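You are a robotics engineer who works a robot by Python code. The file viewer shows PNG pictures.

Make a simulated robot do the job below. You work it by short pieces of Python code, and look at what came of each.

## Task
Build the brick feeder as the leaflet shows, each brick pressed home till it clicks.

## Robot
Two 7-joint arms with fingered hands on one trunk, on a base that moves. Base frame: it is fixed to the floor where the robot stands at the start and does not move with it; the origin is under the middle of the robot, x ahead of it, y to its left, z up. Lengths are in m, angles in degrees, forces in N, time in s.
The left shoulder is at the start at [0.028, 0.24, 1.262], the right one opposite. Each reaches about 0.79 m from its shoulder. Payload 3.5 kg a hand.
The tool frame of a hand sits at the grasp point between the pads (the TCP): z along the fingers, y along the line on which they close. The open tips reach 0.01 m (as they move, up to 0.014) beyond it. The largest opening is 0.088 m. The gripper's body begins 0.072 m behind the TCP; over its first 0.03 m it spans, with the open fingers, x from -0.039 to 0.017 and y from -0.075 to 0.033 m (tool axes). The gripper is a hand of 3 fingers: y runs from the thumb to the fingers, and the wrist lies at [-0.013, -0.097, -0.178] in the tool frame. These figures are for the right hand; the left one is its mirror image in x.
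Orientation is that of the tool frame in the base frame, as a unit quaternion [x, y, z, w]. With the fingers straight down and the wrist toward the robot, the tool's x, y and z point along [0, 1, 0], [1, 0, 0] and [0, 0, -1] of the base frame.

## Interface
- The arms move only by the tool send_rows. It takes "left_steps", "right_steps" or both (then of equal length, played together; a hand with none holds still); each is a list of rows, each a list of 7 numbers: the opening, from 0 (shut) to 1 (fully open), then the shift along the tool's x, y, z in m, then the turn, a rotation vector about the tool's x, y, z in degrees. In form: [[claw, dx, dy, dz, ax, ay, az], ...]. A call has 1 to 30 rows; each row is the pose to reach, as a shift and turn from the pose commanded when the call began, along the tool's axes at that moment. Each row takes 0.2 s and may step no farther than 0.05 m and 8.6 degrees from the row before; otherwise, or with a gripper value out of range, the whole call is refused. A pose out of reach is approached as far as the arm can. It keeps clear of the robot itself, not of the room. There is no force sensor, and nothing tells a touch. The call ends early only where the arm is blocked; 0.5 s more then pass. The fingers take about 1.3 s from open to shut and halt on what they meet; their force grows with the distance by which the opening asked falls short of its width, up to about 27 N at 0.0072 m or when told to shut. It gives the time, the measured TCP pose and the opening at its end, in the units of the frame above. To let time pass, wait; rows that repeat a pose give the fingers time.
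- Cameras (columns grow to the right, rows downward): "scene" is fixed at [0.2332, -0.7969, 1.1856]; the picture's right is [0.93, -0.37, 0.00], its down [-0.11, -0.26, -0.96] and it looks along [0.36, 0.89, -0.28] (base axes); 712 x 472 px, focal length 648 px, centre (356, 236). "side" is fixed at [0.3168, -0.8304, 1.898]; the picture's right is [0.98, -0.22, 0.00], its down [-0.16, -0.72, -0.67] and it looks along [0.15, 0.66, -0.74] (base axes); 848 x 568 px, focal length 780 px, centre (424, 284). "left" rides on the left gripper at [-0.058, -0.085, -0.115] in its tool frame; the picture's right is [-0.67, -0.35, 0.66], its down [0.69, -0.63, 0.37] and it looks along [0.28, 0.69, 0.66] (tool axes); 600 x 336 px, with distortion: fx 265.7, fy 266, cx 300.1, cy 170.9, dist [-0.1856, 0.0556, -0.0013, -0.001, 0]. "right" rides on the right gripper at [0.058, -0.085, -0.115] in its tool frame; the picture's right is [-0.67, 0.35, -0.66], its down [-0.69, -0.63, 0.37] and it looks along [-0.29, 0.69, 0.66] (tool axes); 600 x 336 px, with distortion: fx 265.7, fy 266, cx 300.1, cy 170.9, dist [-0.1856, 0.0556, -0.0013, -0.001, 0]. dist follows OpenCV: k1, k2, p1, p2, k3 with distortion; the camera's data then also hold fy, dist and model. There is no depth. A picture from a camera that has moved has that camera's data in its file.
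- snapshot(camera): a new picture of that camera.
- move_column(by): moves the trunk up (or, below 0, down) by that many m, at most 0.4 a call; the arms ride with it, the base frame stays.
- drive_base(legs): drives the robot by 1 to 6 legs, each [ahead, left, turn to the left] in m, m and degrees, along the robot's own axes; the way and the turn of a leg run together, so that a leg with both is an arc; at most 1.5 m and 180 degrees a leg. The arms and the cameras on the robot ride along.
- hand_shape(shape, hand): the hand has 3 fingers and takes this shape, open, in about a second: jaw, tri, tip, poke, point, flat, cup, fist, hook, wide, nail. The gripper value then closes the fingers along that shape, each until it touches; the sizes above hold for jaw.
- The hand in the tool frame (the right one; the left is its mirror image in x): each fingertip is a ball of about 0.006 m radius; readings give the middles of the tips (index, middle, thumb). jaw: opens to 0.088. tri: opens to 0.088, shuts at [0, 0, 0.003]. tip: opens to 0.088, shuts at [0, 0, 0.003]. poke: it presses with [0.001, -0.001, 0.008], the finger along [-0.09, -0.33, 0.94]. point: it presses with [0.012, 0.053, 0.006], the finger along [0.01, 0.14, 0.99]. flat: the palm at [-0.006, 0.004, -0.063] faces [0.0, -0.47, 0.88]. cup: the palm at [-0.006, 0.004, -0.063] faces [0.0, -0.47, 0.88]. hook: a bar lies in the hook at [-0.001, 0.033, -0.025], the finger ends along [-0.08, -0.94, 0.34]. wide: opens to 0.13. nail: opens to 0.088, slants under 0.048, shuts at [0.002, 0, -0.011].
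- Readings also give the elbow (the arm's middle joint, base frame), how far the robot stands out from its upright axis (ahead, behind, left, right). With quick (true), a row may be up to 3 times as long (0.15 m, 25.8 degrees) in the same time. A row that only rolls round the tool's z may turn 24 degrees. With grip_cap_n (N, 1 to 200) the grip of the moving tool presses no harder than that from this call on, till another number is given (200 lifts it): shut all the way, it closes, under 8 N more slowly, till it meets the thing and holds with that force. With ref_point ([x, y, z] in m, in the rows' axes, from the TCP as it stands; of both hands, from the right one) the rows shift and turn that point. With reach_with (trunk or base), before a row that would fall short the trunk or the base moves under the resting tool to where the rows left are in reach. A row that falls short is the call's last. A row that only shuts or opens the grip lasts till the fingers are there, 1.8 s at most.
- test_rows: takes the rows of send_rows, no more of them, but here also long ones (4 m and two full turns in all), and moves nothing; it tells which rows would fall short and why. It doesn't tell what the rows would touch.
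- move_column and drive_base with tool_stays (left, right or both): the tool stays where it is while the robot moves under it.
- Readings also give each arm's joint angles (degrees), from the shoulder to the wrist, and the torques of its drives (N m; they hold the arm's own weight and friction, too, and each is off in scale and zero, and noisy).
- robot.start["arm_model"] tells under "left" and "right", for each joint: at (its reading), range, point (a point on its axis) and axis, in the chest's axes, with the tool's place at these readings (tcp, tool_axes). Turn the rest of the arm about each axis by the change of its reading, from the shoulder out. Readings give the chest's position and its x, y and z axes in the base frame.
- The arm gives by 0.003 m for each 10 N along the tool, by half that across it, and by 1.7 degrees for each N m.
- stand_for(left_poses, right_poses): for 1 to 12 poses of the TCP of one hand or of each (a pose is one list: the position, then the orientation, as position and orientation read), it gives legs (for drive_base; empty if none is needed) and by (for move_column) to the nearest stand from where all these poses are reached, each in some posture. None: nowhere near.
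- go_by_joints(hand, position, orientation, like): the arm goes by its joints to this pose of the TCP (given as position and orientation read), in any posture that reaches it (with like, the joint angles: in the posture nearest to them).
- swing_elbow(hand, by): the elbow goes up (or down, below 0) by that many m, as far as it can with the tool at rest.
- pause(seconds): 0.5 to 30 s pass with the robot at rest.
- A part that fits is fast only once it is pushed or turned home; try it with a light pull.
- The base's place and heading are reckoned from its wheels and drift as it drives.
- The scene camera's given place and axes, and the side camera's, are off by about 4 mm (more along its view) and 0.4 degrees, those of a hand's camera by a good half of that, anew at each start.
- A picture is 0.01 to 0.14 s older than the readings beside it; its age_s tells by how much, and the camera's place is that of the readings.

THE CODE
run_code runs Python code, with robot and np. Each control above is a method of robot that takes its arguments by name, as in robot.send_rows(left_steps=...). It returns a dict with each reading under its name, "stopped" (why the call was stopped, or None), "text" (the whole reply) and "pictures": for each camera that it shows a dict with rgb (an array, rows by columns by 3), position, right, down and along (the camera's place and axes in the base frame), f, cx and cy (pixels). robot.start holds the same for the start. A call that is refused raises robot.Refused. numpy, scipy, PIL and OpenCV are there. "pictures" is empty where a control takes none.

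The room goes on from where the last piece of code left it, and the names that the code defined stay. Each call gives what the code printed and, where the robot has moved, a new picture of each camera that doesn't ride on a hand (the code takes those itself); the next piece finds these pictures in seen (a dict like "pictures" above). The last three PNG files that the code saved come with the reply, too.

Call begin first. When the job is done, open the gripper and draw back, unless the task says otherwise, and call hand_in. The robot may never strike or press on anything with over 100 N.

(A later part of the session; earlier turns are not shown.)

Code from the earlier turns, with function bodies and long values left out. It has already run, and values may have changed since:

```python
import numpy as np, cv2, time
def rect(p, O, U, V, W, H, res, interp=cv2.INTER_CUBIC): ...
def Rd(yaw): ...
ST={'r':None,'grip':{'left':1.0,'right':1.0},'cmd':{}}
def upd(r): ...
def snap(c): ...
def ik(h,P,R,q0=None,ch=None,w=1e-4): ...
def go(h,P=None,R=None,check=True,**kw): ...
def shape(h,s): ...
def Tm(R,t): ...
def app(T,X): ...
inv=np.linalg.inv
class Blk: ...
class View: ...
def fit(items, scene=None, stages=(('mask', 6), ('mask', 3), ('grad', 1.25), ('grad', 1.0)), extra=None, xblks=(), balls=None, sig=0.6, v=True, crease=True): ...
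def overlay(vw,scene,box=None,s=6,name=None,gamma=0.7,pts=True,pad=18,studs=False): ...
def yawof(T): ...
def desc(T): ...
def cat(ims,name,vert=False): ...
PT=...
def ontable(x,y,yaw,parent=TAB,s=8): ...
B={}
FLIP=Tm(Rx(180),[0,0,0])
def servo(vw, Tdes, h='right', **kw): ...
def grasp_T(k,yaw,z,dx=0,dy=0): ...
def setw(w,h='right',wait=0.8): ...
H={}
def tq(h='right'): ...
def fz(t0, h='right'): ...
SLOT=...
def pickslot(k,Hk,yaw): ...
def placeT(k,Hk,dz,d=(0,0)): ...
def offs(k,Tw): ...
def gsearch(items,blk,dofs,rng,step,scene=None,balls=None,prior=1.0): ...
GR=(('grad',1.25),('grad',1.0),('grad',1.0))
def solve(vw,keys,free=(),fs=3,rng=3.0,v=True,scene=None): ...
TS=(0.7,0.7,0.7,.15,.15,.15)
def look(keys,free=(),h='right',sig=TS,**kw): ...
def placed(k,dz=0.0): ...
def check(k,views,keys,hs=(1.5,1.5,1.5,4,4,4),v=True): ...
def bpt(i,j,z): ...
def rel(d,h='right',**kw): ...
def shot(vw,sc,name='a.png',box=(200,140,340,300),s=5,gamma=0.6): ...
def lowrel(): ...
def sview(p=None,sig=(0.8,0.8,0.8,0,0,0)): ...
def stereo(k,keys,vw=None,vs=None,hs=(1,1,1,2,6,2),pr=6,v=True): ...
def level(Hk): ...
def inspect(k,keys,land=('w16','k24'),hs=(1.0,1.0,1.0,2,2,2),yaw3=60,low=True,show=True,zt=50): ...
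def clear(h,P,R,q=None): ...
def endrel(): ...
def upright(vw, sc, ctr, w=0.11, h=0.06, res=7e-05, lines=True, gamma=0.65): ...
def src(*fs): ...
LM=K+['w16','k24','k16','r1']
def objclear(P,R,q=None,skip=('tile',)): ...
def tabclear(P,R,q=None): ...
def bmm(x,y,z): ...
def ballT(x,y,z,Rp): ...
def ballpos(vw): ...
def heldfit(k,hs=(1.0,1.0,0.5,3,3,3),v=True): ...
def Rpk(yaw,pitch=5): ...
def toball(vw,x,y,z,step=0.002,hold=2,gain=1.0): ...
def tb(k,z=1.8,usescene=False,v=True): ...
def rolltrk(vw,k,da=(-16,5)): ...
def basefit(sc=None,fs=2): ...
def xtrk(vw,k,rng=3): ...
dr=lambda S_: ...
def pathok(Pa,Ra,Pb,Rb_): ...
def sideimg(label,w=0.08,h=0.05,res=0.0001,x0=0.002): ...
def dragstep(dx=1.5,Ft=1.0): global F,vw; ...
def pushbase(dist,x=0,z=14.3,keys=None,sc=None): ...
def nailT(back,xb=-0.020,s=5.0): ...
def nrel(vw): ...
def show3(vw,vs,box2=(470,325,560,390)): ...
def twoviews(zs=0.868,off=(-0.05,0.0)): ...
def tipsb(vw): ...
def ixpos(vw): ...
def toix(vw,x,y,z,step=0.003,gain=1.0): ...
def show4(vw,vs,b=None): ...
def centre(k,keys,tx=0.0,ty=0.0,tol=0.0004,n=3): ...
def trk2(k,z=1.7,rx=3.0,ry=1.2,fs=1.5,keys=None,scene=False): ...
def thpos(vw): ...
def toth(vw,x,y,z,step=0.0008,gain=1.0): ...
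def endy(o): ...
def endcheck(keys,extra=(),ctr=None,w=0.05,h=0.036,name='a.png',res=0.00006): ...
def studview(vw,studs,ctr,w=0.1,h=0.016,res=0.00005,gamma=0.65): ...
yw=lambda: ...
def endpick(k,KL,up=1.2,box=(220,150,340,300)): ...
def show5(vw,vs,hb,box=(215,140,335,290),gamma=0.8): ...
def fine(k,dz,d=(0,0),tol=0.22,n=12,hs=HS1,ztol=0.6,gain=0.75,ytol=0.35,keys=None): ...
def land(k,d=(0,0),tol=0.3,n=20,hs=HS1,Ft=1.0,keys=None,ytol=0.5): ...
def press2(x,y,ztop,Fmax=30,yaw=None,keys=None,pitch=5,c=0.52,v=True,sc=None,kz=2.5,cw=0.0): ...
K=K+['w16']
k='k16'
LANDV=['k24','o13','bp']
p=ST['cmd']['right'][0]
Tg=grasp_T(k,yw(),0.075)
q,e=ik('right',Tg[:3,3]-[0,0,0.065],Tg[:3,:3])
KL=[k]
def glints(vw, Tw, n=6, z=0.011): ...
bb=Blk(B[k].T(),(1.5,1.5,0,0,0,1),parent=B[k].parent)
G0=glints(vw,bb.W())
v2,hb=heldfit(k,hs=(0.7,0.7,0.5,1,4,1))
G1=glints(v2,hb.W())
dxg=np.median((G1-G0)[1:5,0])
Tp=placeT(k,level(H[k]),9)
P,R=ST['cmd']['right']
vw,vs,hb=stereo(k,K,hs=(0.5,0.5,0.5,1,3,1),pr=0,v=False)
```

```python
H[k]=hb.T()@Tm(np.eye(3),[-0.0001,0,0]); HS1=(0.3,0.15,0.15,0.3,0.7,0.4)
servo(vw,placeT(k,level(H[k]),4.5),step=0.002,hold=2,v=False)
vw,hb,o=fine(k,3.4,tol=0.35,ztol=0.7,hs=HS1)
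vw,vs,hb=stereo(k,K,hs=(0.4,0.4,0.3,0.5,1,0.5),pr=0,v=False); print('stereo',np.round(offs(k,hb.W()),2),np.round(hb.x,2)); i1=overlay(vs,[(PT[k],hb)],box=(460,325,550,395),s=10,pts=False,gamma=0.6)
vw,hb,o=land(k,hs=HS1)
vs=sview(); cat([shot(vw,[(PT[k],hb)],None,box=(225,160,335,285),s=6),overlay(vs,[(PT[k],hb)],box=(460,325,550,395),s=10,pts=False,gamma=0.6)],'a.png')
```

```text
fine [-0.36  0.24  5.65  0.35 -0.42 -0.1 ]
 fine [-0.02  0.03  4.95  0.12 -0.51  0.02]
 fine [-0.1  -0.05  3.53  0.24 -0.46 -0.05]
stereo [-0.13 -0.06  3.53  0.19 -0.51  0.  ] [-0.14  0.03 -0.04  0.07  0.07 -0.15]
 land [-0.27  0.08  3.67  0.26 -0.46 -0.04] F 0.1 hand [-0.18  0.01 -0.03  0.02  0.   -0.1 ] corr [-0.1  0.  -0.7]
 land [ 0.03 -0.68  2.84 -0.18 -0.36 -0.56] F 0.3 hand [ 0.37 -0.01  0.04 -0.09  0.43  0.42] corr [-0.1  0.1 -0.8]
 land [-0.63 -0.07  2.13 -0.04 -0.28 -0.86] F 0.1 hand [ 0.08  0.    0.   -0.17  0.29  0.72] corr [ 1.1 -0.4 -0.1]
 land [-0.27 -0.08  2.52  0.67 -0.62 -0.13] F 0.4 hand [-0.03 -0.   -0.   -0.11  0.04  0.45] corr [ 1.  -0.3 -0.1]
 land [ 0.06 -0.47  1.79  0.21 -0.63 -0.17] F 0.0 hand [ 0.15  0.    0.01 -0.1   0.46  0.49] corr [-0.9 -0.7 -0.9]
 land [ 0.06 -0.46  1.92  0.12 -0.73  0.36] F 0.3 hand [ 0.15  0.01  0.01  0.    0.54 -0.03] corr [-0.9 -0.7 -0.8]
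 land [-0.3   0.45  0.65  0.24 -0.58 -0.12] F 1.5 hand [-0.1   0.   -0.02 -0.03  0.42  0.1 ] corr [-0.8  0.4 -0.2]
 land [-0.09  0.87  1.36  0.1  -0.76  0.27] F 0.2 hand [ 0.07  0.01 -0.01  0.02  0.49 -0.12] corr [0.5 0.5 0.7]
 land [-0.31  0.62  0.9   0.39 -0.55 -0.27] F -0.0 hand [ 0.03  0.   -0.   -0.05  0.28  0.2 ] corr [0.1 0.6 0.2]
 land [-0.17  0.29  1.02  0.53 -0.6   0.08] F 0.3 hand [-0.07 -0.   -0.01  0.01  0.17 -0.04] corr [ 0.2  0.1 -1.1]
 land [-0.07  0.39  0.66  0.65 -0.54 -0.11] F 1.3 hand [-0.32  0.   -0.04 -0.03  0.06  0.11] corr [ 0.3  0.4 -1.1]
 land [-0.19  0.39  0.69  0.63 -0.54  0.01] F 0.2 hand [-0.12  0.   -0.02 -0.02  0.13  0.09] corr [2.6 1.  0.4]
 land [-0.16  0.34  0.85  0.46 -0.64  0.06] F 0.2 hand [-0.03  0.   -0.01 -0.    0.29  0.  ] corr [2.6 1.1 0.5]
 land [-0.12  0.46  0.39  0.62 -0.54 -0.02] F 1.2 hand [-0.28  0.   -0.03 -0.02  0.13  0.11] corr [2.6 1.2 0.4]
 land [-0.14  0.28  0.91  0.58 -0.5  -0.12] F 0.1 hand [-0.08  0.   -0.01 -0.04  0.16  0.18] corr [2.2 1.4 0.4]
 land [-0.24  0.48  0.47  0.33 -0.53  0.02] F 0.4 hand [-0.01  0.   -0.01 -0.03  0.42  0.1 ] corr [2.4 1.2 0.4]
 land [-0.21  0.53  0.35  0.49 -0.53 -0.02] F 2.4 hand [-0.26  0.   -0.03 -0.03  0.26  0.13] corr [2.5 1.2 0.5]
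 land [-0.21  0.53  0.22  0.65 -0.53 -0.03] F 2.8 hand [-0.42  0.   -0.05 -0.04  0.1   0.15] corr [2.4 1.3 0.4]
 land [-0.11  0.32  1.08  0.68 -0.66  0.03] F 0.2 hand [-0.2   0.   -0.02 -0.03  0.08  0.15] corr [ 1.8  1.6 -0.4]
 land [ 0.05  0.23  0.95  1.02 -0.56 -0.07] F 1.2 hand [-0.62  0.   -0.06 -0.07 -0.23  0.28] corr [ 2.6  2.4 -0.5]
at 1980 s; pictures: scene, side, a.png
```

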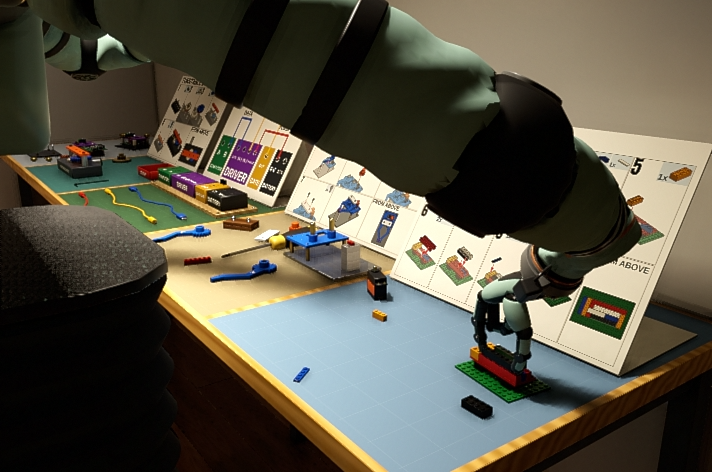

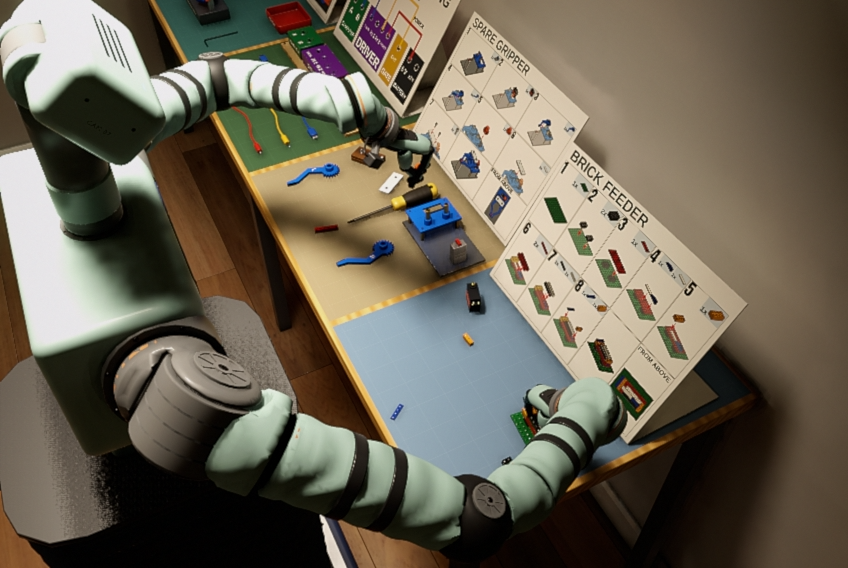

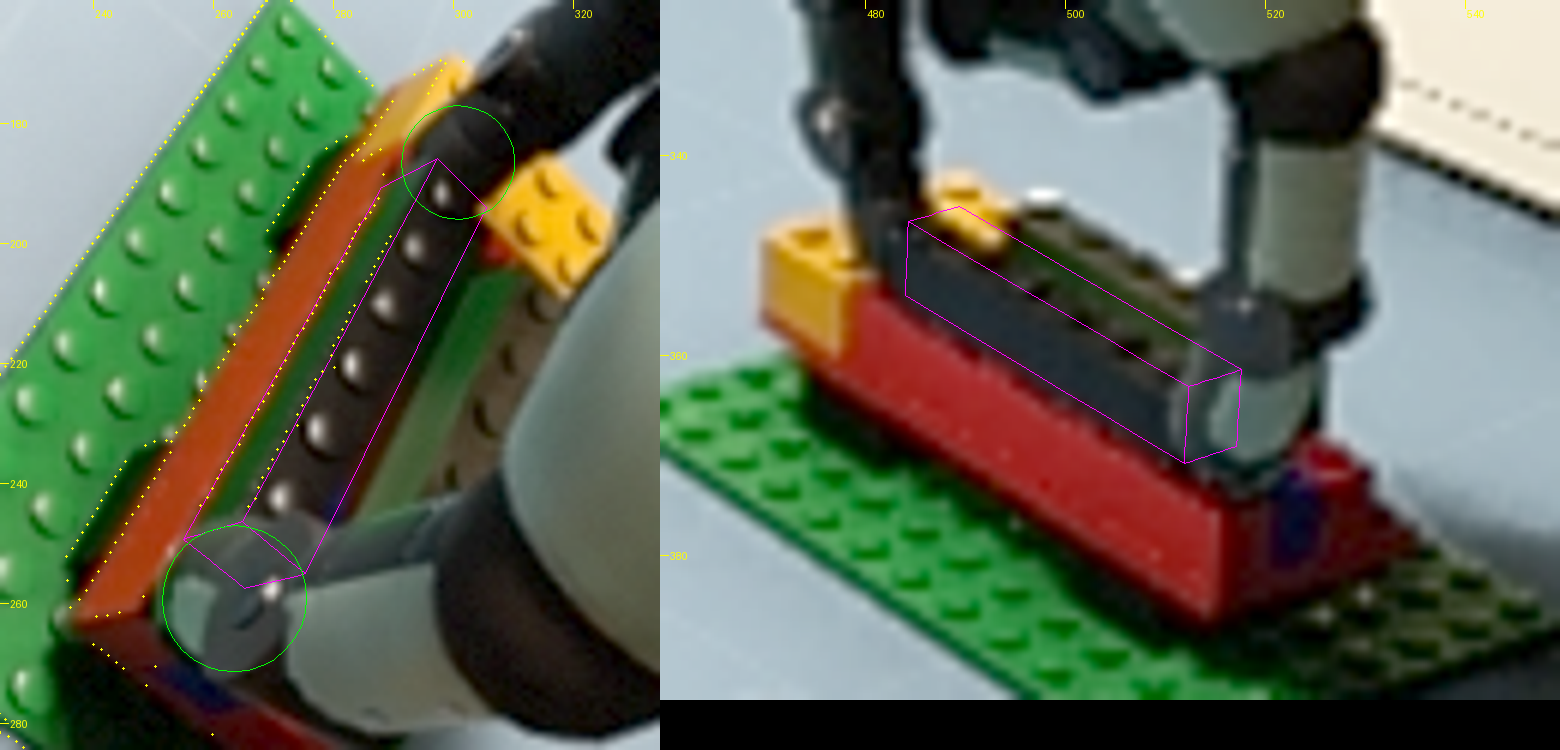

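```python
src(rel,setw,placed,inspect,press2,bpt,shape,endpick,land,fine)
print(robot.pause(seconds=0.5)['text'])
```

```text
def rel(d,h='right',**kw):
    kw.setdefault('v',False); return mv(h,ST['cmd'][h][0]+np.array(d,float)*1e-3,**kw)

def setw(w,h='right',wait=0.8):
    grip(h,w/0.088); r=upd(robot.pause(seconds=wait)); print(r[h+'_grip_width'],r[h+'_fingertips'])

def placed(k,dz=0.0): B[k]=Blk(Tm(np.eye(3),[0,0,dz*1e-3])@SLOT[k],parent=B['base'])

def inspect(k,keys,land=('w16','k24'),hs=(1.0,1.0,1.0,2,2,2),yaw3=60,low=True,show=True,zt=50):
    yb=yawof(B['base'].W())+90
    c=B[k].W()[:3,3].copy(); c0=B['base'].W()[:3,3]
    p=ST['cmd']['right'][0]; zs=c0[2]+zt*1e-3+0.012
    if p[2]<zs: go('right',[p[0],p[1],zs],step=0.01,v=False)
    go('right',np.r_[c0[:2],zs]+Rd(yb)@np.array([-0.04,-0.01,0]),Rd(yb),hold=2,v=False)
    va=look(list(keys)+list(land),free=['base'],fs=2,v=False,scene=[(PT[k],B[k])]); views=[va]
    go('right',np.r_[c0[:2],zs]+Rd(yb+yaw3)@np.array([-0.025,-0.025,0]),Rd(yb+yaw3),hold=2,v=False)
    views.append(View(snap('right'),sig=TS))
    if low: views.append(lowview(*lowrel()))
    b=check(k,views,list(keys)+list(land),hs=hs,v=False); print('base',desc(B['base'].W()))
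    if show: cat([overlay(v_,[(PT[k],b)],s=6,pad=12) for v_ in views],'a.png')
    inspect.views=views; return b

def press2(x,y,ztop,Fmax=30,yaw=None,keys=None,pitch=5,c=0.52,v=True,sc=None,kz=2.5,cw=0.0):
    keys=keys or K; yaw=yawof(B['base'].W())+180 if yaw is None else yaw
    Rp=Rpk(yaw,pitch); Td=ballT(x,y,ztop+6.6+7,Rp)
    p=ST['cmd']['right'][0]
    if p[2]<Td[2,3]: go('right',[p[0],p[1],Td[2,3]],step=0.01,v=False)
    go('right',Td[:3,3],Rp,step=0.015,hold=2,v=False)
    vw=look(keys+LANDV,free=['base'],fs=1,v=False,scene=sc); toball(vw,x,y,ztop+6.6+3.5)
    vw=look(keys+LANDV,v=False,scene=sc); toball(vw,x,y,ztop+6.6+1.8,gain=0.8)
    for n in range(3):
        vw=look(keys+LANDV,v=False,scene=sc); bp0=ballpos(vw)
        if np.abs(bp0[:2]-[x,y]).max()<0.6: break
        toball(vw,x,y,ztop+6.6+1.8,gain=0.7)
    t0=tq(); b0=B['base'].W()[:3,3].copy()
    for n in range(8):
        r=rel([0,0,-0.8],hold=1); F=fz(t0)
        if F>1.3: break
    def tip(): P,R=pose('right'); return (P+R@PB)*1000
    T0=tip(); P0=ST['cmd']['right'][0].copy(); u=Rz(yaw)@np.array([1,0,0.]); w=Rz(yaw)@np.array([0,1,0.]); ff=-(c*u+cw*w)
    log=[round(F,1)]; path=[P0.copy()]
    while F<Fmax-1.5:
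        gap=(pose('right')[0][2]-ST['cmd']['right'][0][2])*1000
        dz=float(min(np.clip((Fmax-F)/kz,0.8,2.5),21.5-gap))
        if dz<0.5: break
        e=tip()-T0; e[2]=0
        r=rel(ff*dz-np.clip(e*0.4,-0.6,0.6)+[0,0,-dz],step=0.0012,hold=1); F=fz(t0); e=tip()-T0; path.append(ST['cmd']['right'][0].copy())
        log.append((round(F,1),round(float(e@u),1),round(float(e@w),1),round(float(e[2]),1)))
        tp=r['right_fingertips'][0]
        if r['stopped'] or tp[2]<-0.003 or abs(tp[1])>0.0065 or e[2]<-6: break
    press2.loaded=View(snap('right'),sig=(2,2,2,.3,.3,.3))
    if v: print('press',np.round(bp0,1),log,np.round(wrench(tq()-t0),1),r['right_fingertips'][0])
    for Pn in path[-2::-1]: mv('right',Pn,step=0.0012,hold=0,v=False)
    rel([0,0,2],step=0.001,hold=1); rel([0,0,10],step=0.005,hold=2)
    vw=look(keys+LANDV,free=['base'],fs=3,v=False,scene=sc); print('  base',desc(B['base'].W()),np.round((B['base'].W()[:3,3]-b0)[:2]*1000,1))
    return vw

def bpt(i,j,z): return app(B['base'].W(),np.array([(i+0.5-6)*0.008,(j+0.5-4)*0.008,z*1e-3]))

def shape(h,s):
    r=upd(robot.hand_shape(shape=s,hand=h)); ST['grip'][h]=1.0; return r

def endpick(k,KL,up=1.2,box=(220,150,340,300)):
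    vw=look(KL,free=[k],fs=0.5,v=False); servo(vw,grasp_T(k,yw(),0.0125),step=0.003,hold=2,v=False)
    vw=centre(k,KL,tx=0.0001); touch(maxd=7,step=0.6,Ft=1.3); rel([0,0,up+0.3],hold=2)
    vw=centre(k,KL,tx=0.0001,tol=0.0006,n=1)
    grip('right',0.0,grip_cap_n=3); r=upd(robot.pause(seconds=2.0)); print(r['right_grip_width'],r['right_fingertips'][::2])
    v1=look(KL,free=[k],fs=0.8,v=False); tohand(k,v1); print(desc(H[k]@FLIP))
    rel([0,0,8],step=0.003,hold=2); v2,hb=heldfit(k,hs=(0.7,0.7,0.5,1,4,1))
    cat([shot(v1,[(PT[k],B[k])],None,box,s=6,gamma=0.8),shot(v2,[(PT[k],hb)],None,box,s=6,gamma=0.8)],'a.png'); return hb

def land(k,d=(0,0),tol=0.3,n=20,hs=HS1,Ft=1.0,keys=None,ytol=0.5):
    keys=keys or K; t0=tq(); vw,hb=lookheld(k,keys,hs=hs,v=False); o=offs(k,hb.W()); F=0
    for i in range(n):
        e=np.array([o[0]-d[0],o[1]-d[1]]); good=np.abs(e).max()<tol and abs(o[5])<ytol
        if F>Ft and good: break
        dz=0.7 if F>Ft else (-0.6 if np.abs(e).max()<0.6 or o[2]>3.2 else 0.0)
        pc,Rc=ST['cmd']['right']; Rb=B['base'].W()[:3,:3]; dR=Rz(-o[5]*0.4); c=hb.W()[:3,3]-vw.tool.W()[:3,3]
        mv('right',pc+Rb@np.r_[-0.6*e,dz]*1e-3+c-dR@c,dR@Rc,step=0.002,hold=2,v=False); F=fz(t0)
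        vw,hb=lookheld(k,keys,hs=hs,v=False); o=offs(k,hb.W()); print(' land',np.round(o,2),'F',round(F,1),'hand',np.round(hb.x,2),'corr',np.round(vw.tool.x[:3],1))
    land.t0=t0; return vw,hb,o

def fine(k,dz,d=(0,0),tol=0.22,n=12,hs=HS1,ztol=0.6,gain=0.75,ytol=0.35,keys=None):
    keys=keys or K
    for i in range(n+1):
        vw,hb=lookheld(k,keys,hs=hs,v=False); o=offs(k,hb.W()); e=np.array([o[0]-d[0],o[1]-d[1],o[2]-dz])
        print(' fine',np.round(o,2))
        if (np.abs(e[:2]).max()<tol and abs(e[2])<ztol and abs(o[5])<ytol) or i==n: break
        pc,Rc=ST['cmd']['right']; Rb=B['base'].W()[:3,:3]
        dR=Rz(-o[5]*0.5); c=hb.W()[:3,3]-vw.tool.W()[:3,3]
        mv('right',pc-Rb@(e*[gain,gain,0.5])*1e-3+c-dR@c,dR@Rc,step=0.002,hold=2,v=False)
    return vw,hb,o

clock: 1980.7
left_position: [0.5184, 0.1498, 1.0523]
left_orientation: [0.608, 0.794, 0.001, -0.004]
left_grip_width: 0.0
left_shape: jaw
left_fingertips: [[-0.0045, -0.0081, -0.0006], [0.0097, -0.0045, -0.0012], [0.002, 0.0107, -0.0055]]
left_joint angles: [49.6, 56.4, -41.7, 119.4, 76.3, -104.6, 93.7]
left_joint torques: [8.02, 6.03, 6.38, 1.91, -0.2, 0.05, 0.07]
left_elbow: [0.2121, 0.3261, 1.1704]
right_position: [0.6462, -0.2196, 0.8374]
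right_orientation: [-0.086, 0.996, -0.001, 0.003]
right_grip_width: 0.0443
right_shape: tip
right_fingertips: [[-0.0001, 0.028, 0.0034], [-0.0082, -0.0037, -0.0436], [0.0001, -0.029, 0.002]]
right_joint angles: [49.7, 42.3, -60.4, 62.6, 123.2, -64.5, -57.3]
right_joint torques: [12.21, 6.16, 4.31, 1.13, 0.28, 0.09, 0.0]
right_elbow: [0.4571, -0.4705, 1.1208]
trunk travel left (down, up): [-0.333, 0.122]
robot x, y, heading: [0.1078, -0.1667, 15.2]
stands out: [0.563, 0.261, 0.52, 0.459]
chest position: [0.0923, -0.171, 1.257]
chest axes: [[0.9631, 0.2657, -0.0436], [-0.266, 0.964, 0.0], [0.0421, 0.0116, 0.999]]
at 1981 s; pictures: scene, side
```

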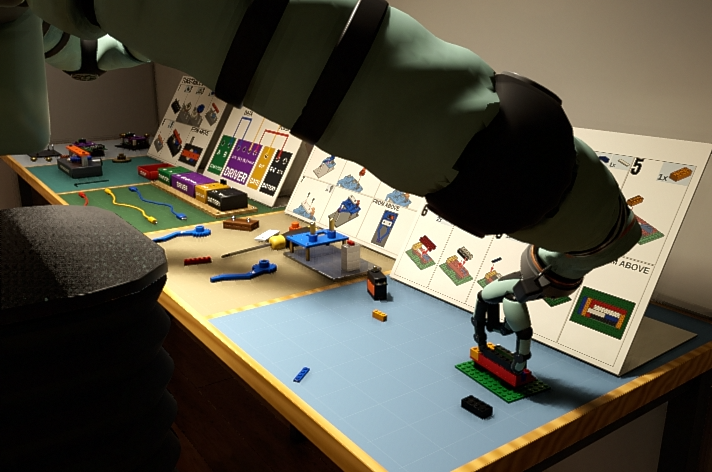

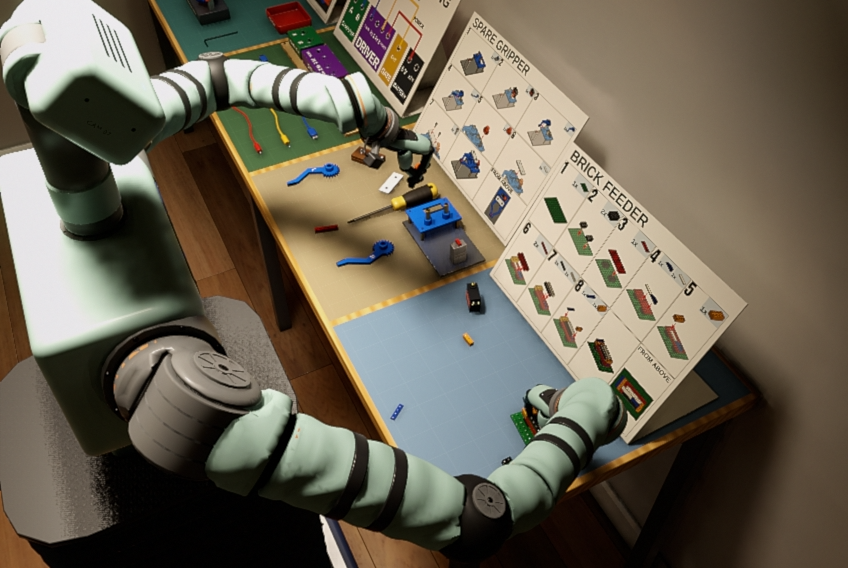

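```python
k='k16'
rel([0,0,0.4]); setw(0.053)
rel([0,0,4],step=0.002,hold=1); rel([0,0,16],step=0.006,hold=1)
placed(k,1.4)
b=inspect(k,K,land=('k24','o13'),low=False,yaw3=75,zt=58)
print(np.round(offs(k,b.W()),2))
```

```text
grip right 0.0506 [[-0.0002, 0.0318, 0.0033], [-0.0082, -0.0037, -0.0436], [0.0, -0.0312, 0.002]] None
0.0515 [[-0.0002, 0.0318, 0.0033], [-0.0074, -0.0032, -0.0422], [-0.0003, -0.033, 0.0013]]
k16 offs [ 0.14  0.62  0.66  6.39 -0.81 -0.14] sd [0.17 0.14 0.34 0.64 0.93 0.35]
base xyz mm [ 656.7  -207.57  799.32] rpy [  0.     0.   -80.27]
[ 0.14  0.62  0.66  6.39 -0.81 -0.14]
at 1991 s; pictures: scene, side, a.png
```

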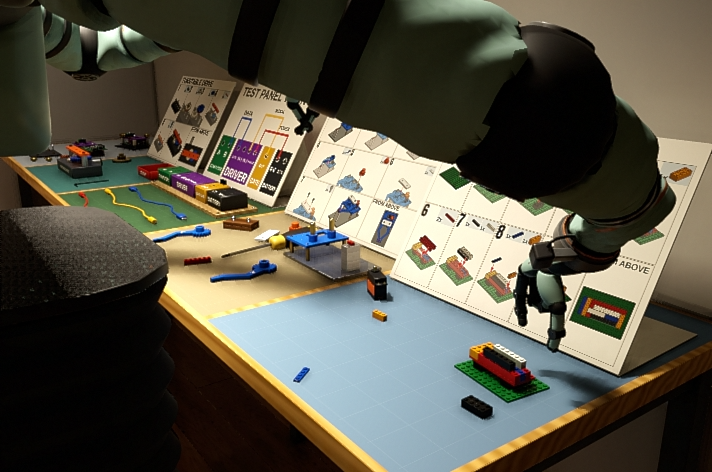

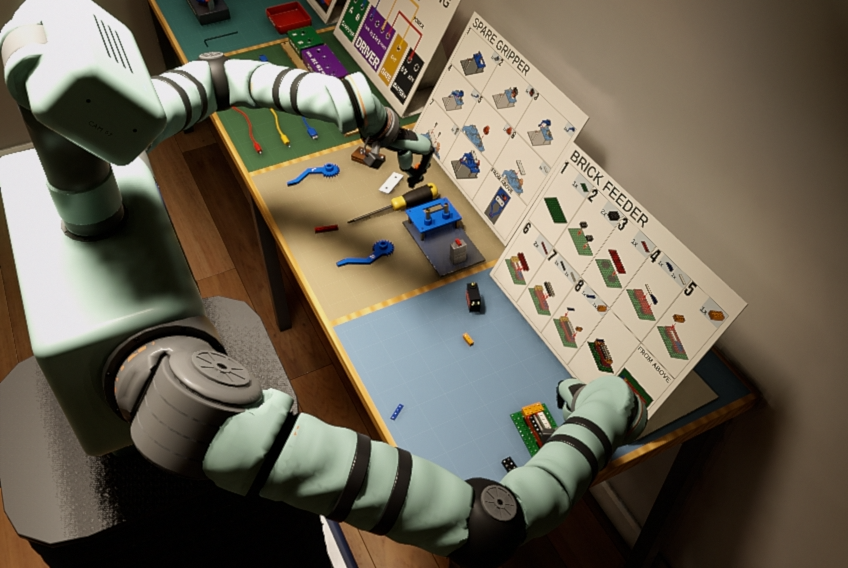

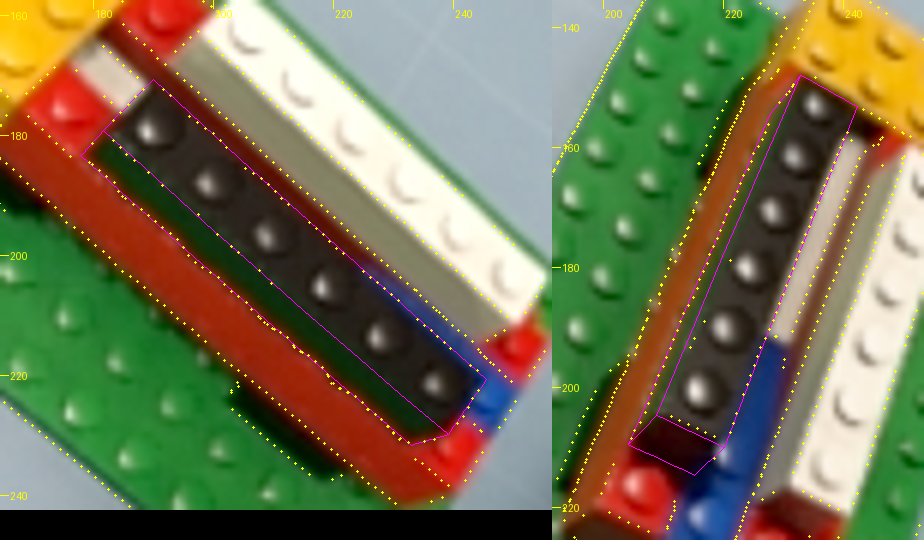

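```python
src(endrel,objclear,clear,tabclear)
P_,R_=endrel(); print(P_, np.round(app(inv(B['base'].W()),P_)*1000,1)); print(np.round(R_,2))
P_,R_=lowrel(); print(P_, np.round(app(inv(B['base'].W()),P_)*1000,1)); print(np.round(R_,2))
```

```text
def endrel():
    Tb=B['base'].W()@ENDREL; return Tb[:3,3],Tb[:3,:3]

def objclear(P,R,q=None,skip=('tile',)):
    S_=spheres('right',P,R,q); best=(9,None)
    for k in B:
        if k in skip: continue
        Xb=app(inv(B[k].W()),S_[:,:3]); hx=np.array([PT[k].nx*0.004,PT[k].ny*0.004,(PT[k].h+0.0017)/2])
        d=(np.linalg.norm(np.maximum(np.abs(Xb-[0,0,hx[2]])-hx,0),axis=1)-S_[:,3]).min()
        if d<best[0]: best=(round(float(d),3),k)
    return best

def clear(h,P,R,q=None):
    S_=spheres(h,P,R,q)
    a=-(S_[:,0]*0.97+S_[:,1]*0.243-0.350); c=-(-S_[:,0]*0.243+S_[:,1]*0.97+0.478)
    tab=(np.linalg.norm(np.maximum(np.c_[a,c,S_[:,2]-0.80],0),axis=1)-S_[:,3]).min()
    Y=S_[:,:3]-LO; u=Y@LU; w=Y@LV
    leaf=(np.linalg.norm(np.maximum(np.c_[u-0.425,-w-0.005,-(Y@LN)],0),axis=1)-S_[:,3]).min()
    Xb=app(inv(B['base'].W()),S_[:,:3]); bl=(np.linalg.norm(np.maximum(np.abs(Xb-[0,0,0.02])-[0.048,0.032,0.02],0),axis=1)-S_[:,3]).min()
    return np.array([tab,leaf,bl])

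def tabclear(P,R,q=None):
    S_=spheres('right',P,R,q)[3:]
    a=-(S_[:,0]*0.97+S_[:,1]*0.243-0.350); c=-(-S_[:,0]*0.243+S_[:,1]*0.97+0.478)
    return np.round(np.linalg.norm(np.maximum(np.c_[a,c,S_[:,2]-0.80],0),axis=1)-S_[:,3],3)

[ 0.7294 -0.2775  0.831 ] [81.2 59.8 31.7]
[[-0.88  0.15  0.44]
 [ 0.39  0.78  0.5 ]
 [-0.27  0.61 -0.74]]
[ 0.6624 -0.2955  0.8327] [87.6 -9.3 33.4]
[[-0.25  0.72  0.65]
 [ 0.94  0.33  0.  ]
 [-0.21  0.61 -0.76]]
at 1991 s; pictures: none, as the robot has not moved
```

```python
P_,R_=endrel(); print(objclear(P_,R_), clear('right',P_,R_))
vl=endcheck(K,extra=['k16'],ctr=bmm(32,0,26),w=0.05,h=0.04)
```

```text
(0.036, 'base') [0.0165 0.0486 0.0244]
at 1997 s; pictures: scene, side, a.png
```

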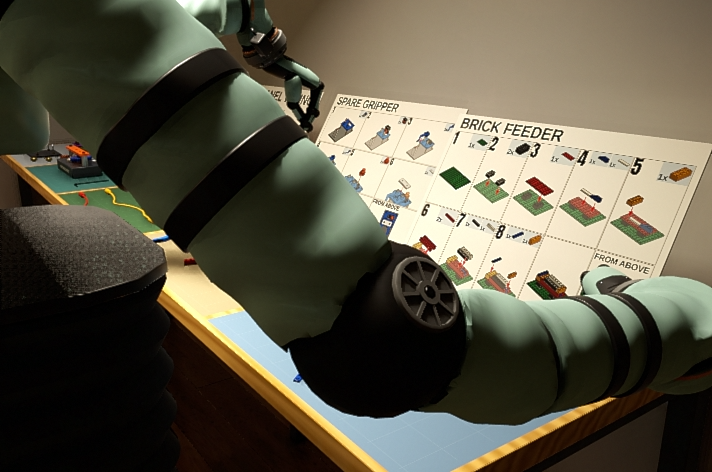

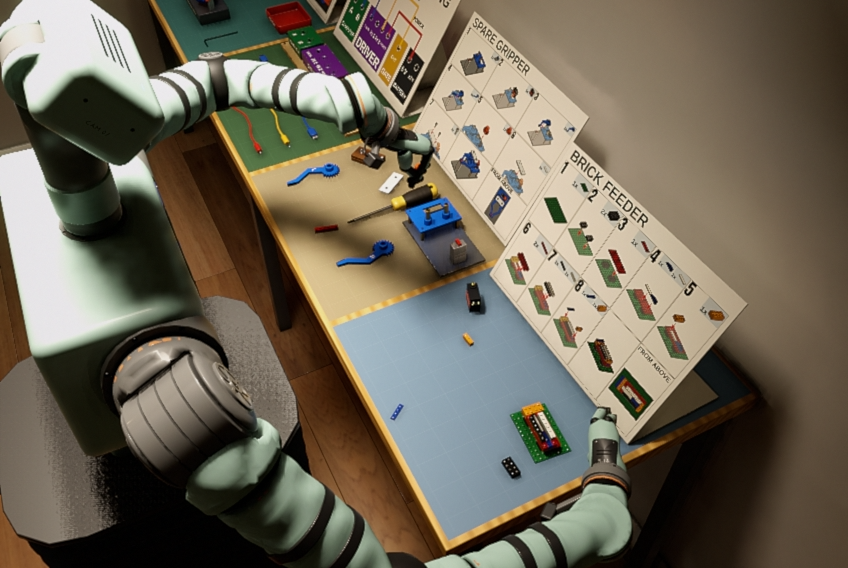

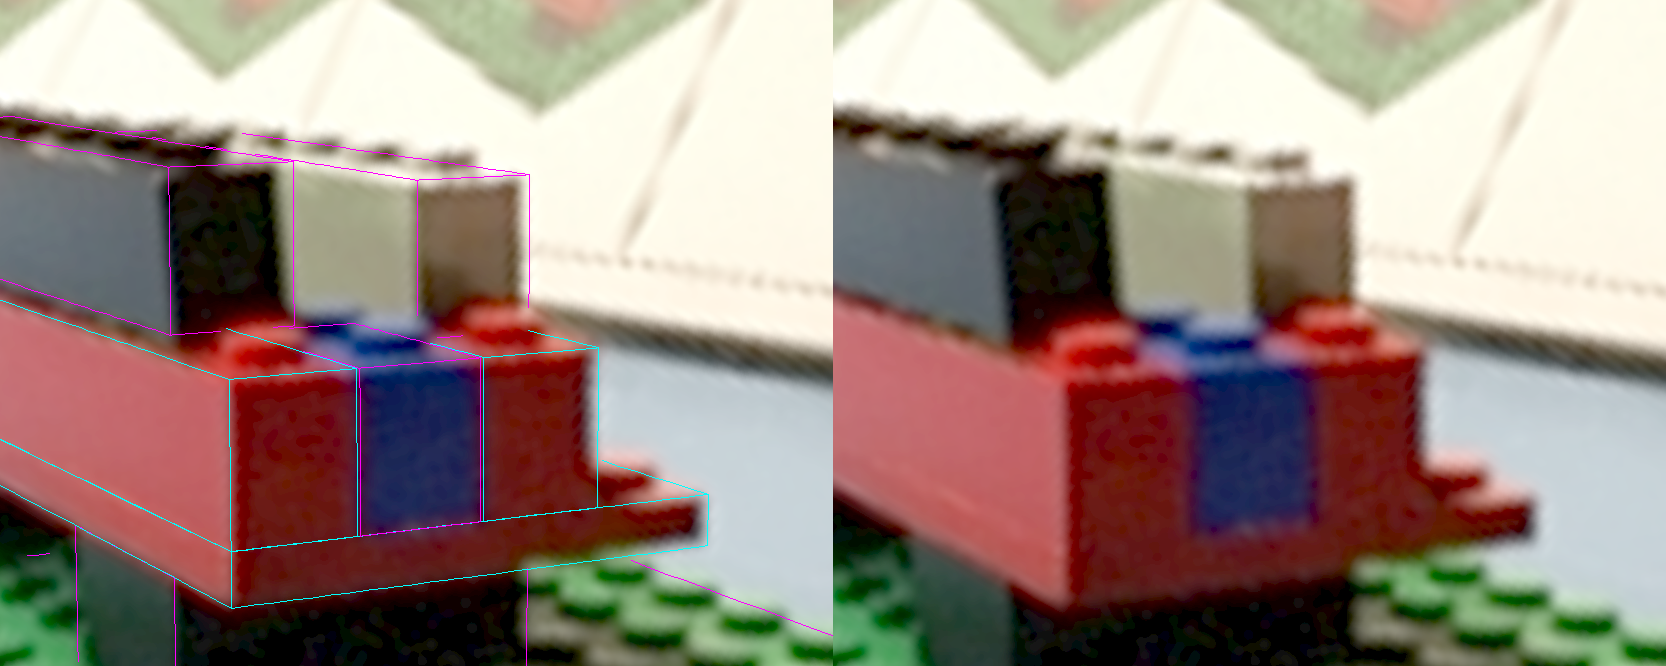

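```python
views=list(inspect.views)+[vl]
b=check(k,views,K,hs=(1.0,1.0,1.0,6,2,2),v=False)
sc=[(PT[j],B[j]) for j in K]+[(PT[k],b)]
ctr=bmm(32,-4,28)
cat([upright(vl,sc,ctr,w=0.04,h=0.025,res=0.00005,gamma=0.45),upright(vl,sc,ctr,w=0.04,h=0.025,res=0.00005,lines=False,gamma=0.45)],'a.png')
print(vl.tool.x)
```

```text
k16 offs [ 0.02  0.57  0.82  7.28 -1.15 -0.43] sd [0.16 0.11 0.25 0.63 0.65 0.25]
[ 0.3939 -1.0193 -0.1329  0.0375 -0.0867  0.0614]
at 1997 s; pictures: a.png
```

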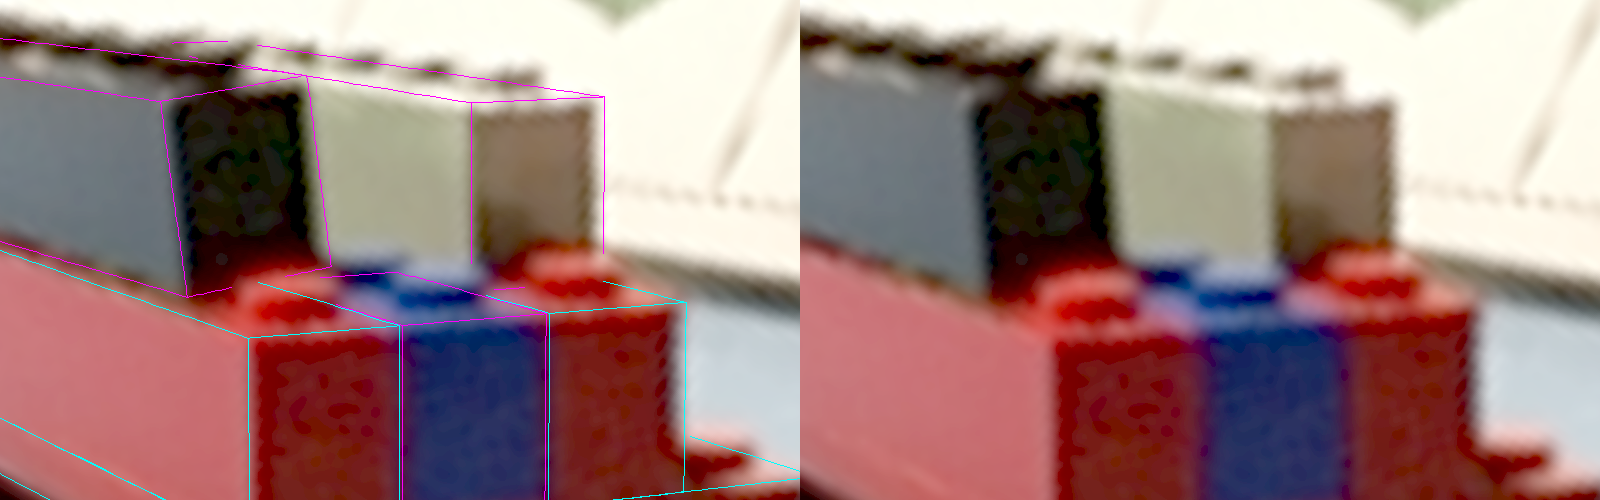

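```python
yb=yawof(B['base'].W())+180
p=ST['cmd']['right'][0]
go('right',bpt(6.5,2,82),Rd(yb),hold=1,v=False); shape('right','poke')
B[k]=Blk(inv(B['base'].W())@b.W(),parent=B['base'])
vw=press2(8+1.5,-11.8,36.9+0.9,Fmax=12,sc=[(PT[k],B[k])])
cat([overlay(press2.loaded,[(PT[k],B[k])],s=6,pad=14),overlay(vw,[(PT[k],B[k])],s=6,pad=14)],'a.png')
```

```text
press [  9.3 -11.7  46.3] [2.0, (6.3, -0.7, -1.4, -0.4), (10.4, 0.5, -0.8, -1.9), (12.9, -1.1, 1.0, -1.3)] [-1.3  2.9 10.4] [0.0012, -0.0017, 0.0026]
  base xyz mm [ 657.48 -200.11  799.32] rpy [  0.     0.   -80.44] [0.9 7.7]
at 2012 s; pictures: scene, side, a.png
```

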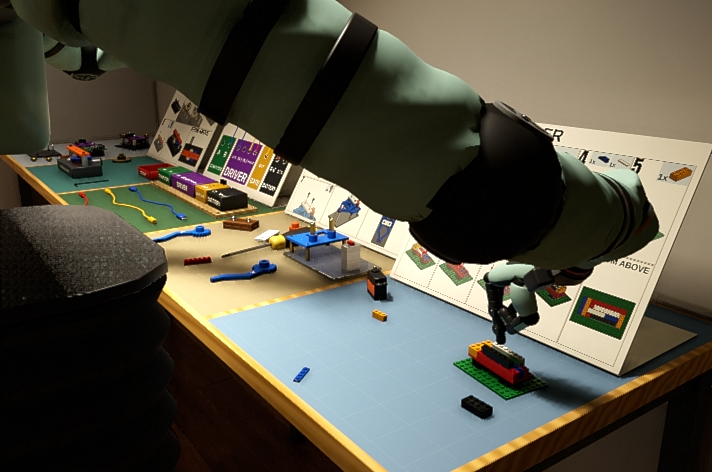

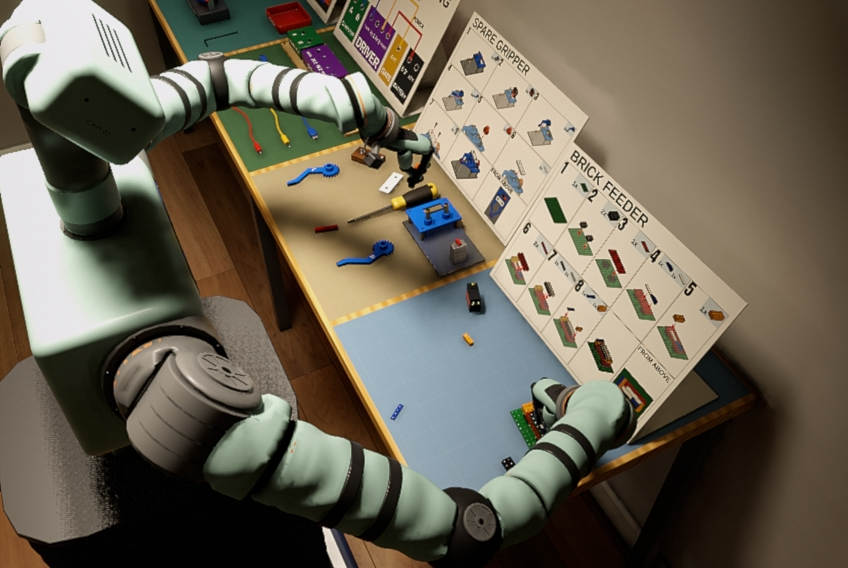

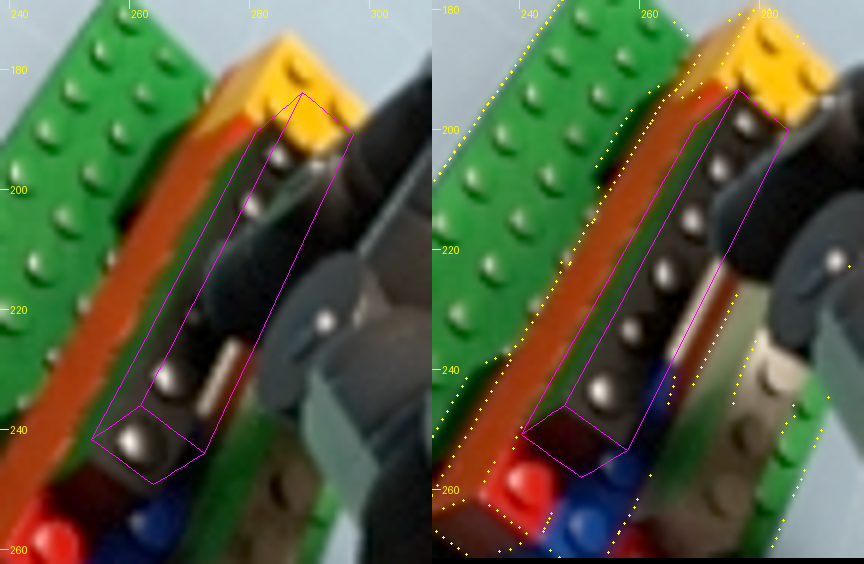

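```python
rel([0,0,25],step=0.01,hold=1); shape('right','tip'); setw(0.05)
placed(k,1.2)
b=inspect(k,K,land=('k24','o13'),low=False,yaw3=75,zt=58,show=False)
P_,R_=endrel(); print(objclear(P_,R_), clear('right',P_,R_))
vl=endcheck(K,extra=['k16'],ctr=bmm(32,0,26),w=0.05,h=0.04)
views=list(inspect.views)+[vl]
b=check(k,views,K,hs=(1.0,1.0,1.0,6,2,2),v=False)
sc=[(PT[j],B[j]) for j in K]+[(PT[k],b)]
ctr=bmm(32,-4,28)
cat([upright(vl,sc,ctr,w=0.04,h=0.025,res=0.00005,gamma=0.45),upright(vl,sc,ctr,w=0.04,h=0.025,res=0.00005,lines=False,gamma=0.45)],'a.png')
```

```text
grip right 0.0498 [[0.0007, 0.0297, 0.0023], [-0.0077, -0.0028, -0.0404], [-0.0002, -0.0306, 0.0031]] None
0.0498 [[0.0007, 0.0297, 0.0023], [-0.0077, -0.0028, -0.0404], [-0.0002, -0.0306, 0.0031]]
k16 offs [ 0.36  0.48  0.43 -2.65 -1.62 -0.7 ] sd [0.2  0.2  0.44 1.15 1.13 0.58]
base xyz mm [ 658.39 -202.25  799.32] rpy [  0.     0.   -80.48]
(0.036, 'base') [0.0165 0.0462 0.0244]
k16 offs [ 0.06  0.4   1.12  9.72 -0.27 -0.33] sd [0.14 0.11 0.19 0.64 0.49 0.21]
at 2028 s; pictures: scene, side, a.png
```

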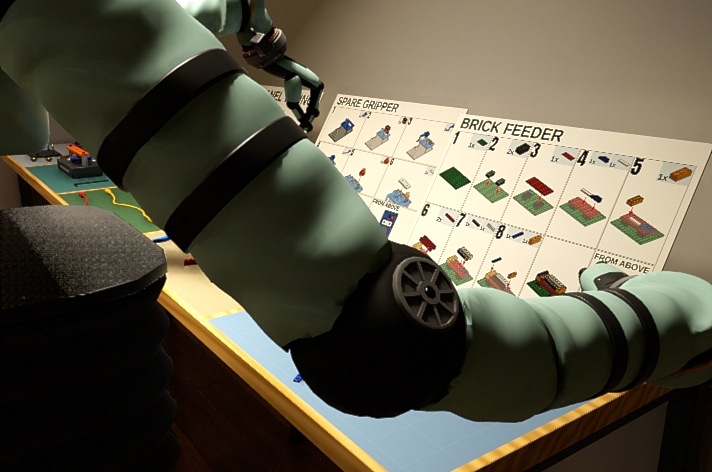

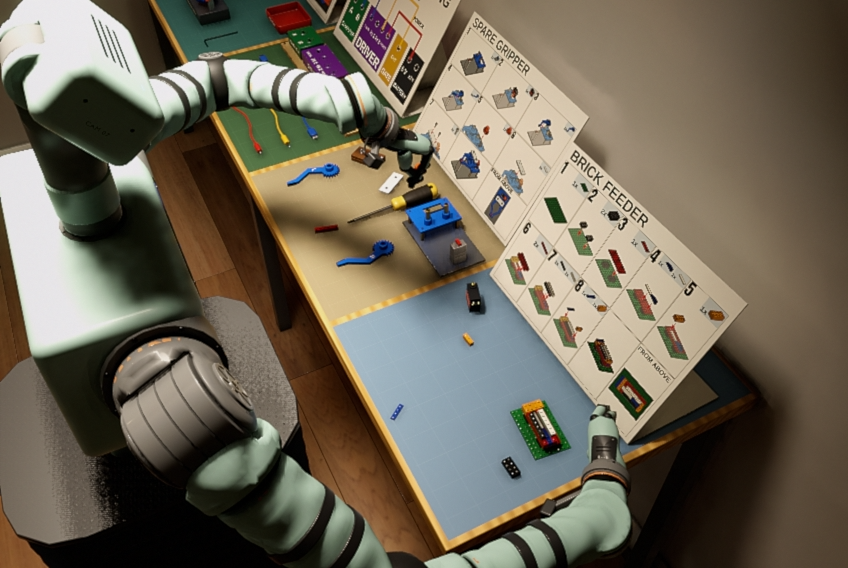

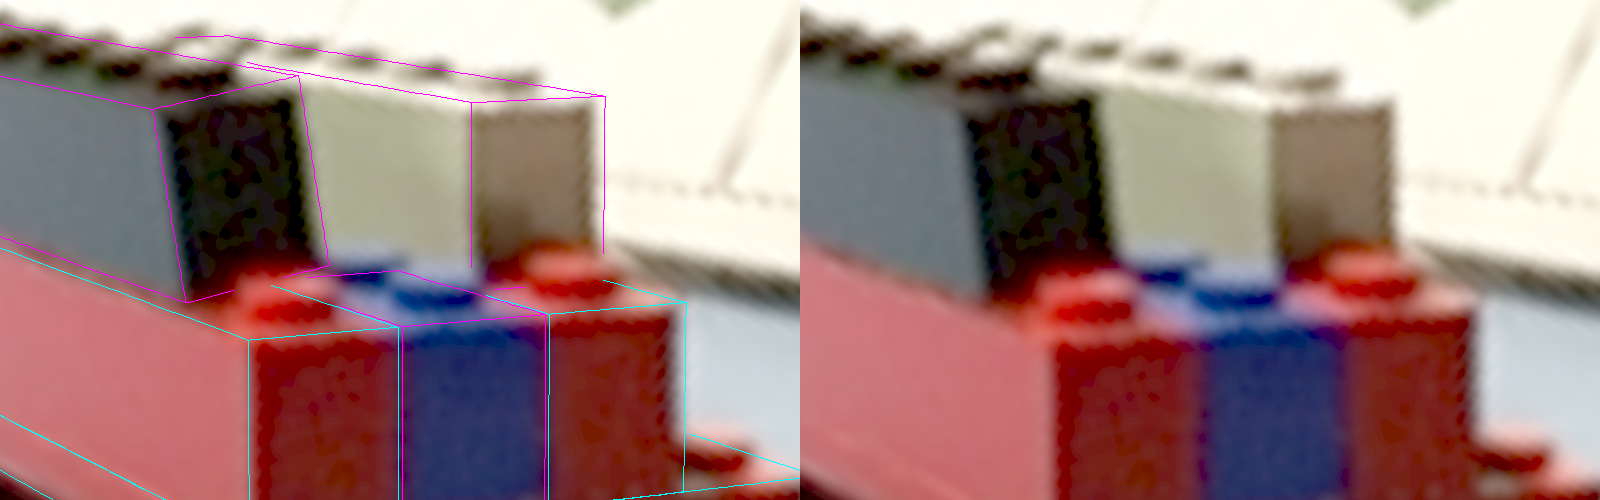

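```python
yb=yawof(B['base'].W())+180
go('right',bpt(6.5,2,82),Rd(yb),hold=1,v=False); shape('right','poke')
B[k]=Blk(inv(B['base'].W())@b.W(),parent=B['base'])
def hover(x,y,ztop,yaw=None,keys=None,pitch=5,sc=None,tol=0.5):
    keys=keys or K; yaw=yawof(B['base'].W())+180 if yaw is None else yaw
    Rp=Rpk(yaw,pitch); Td=ballT(x,y,ztop+6.6+7,Rp)
    p=ST['cmd']['right'][0]
    if p[2]<Td[2,3]: go('right',[p[0],p[1],Td[2,3]],step=0.01,v=False)
    go('right',Td[:3,3],Rp,step=0.015,hold=2,v=False)
    vw=look(keys+LANDV,free=['base'],fs=1,v=False,scene=sc); toball(vw,x,y,ztop+6.6+3.5)
    vw=look(keys+LANDV,v=False,scene=sc); toball(vw,x,y,ztop+6.6+1.8,gain=0.8)
    for n in range(4):
        vw=look(keys+LANDV,v=False,scene=sc); bp0=ballpos(vw)
        if np.abs(bp0[:2]-[x,y]).max()<tol: break
        toball(vw,x,y,ztop+6.6+1.8,gain=0.7)
    print('hover',np.round(bp0,2)); return vw
sc=[(PT[k],B[k])]
vw0=hover(9.5,-13.0,36.9+0.9,sc=sc)
def gl(vw):
    Tw=B['base'].W()@SLOT[k]@Tm(np.eye(3),[0,0,0.001]); g=glints(vw,Tw); return np.round(g[:,1],2), np.round(g[:,2])
print(gl(vw0))
t0=tq()
for n in range(8):
    r=rel([0,0,-0.6],hold=1); F=fz(t0)
    if F>1.5: break
vw1=look(K+LANDV,v=False,scene=sc); print(F,np.round(ballpos(vw1),2),gl(vw1))
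Bn=Blk(SLOT[k]@Tm(np.eye(3),[0,0,0.001]),parent=B['base'])
cat([overlay(vw0,[(PT[k],Bn)],s=8,pad=14),overlay(vw1,[(PT[k],Bn)],s=8,pad=14)],'a.png')
```

```text
hover [  9.63 -12.93  46.75]
(array([-1.93, -2.71, -2.67,  2.32, -2.68, -2.75]), array([110., 169.,  36., 126., 205., 212.]))
1.6185891404018313 [ 10.15 -13.55  43.63] (array([-1.14, -2.51, -2.79,  2.19, -2.72, -2.75]), array([126., 174.,  37.,  73., 212., 221.]))
at 2038 s; pictures: scene, side, a.png
```

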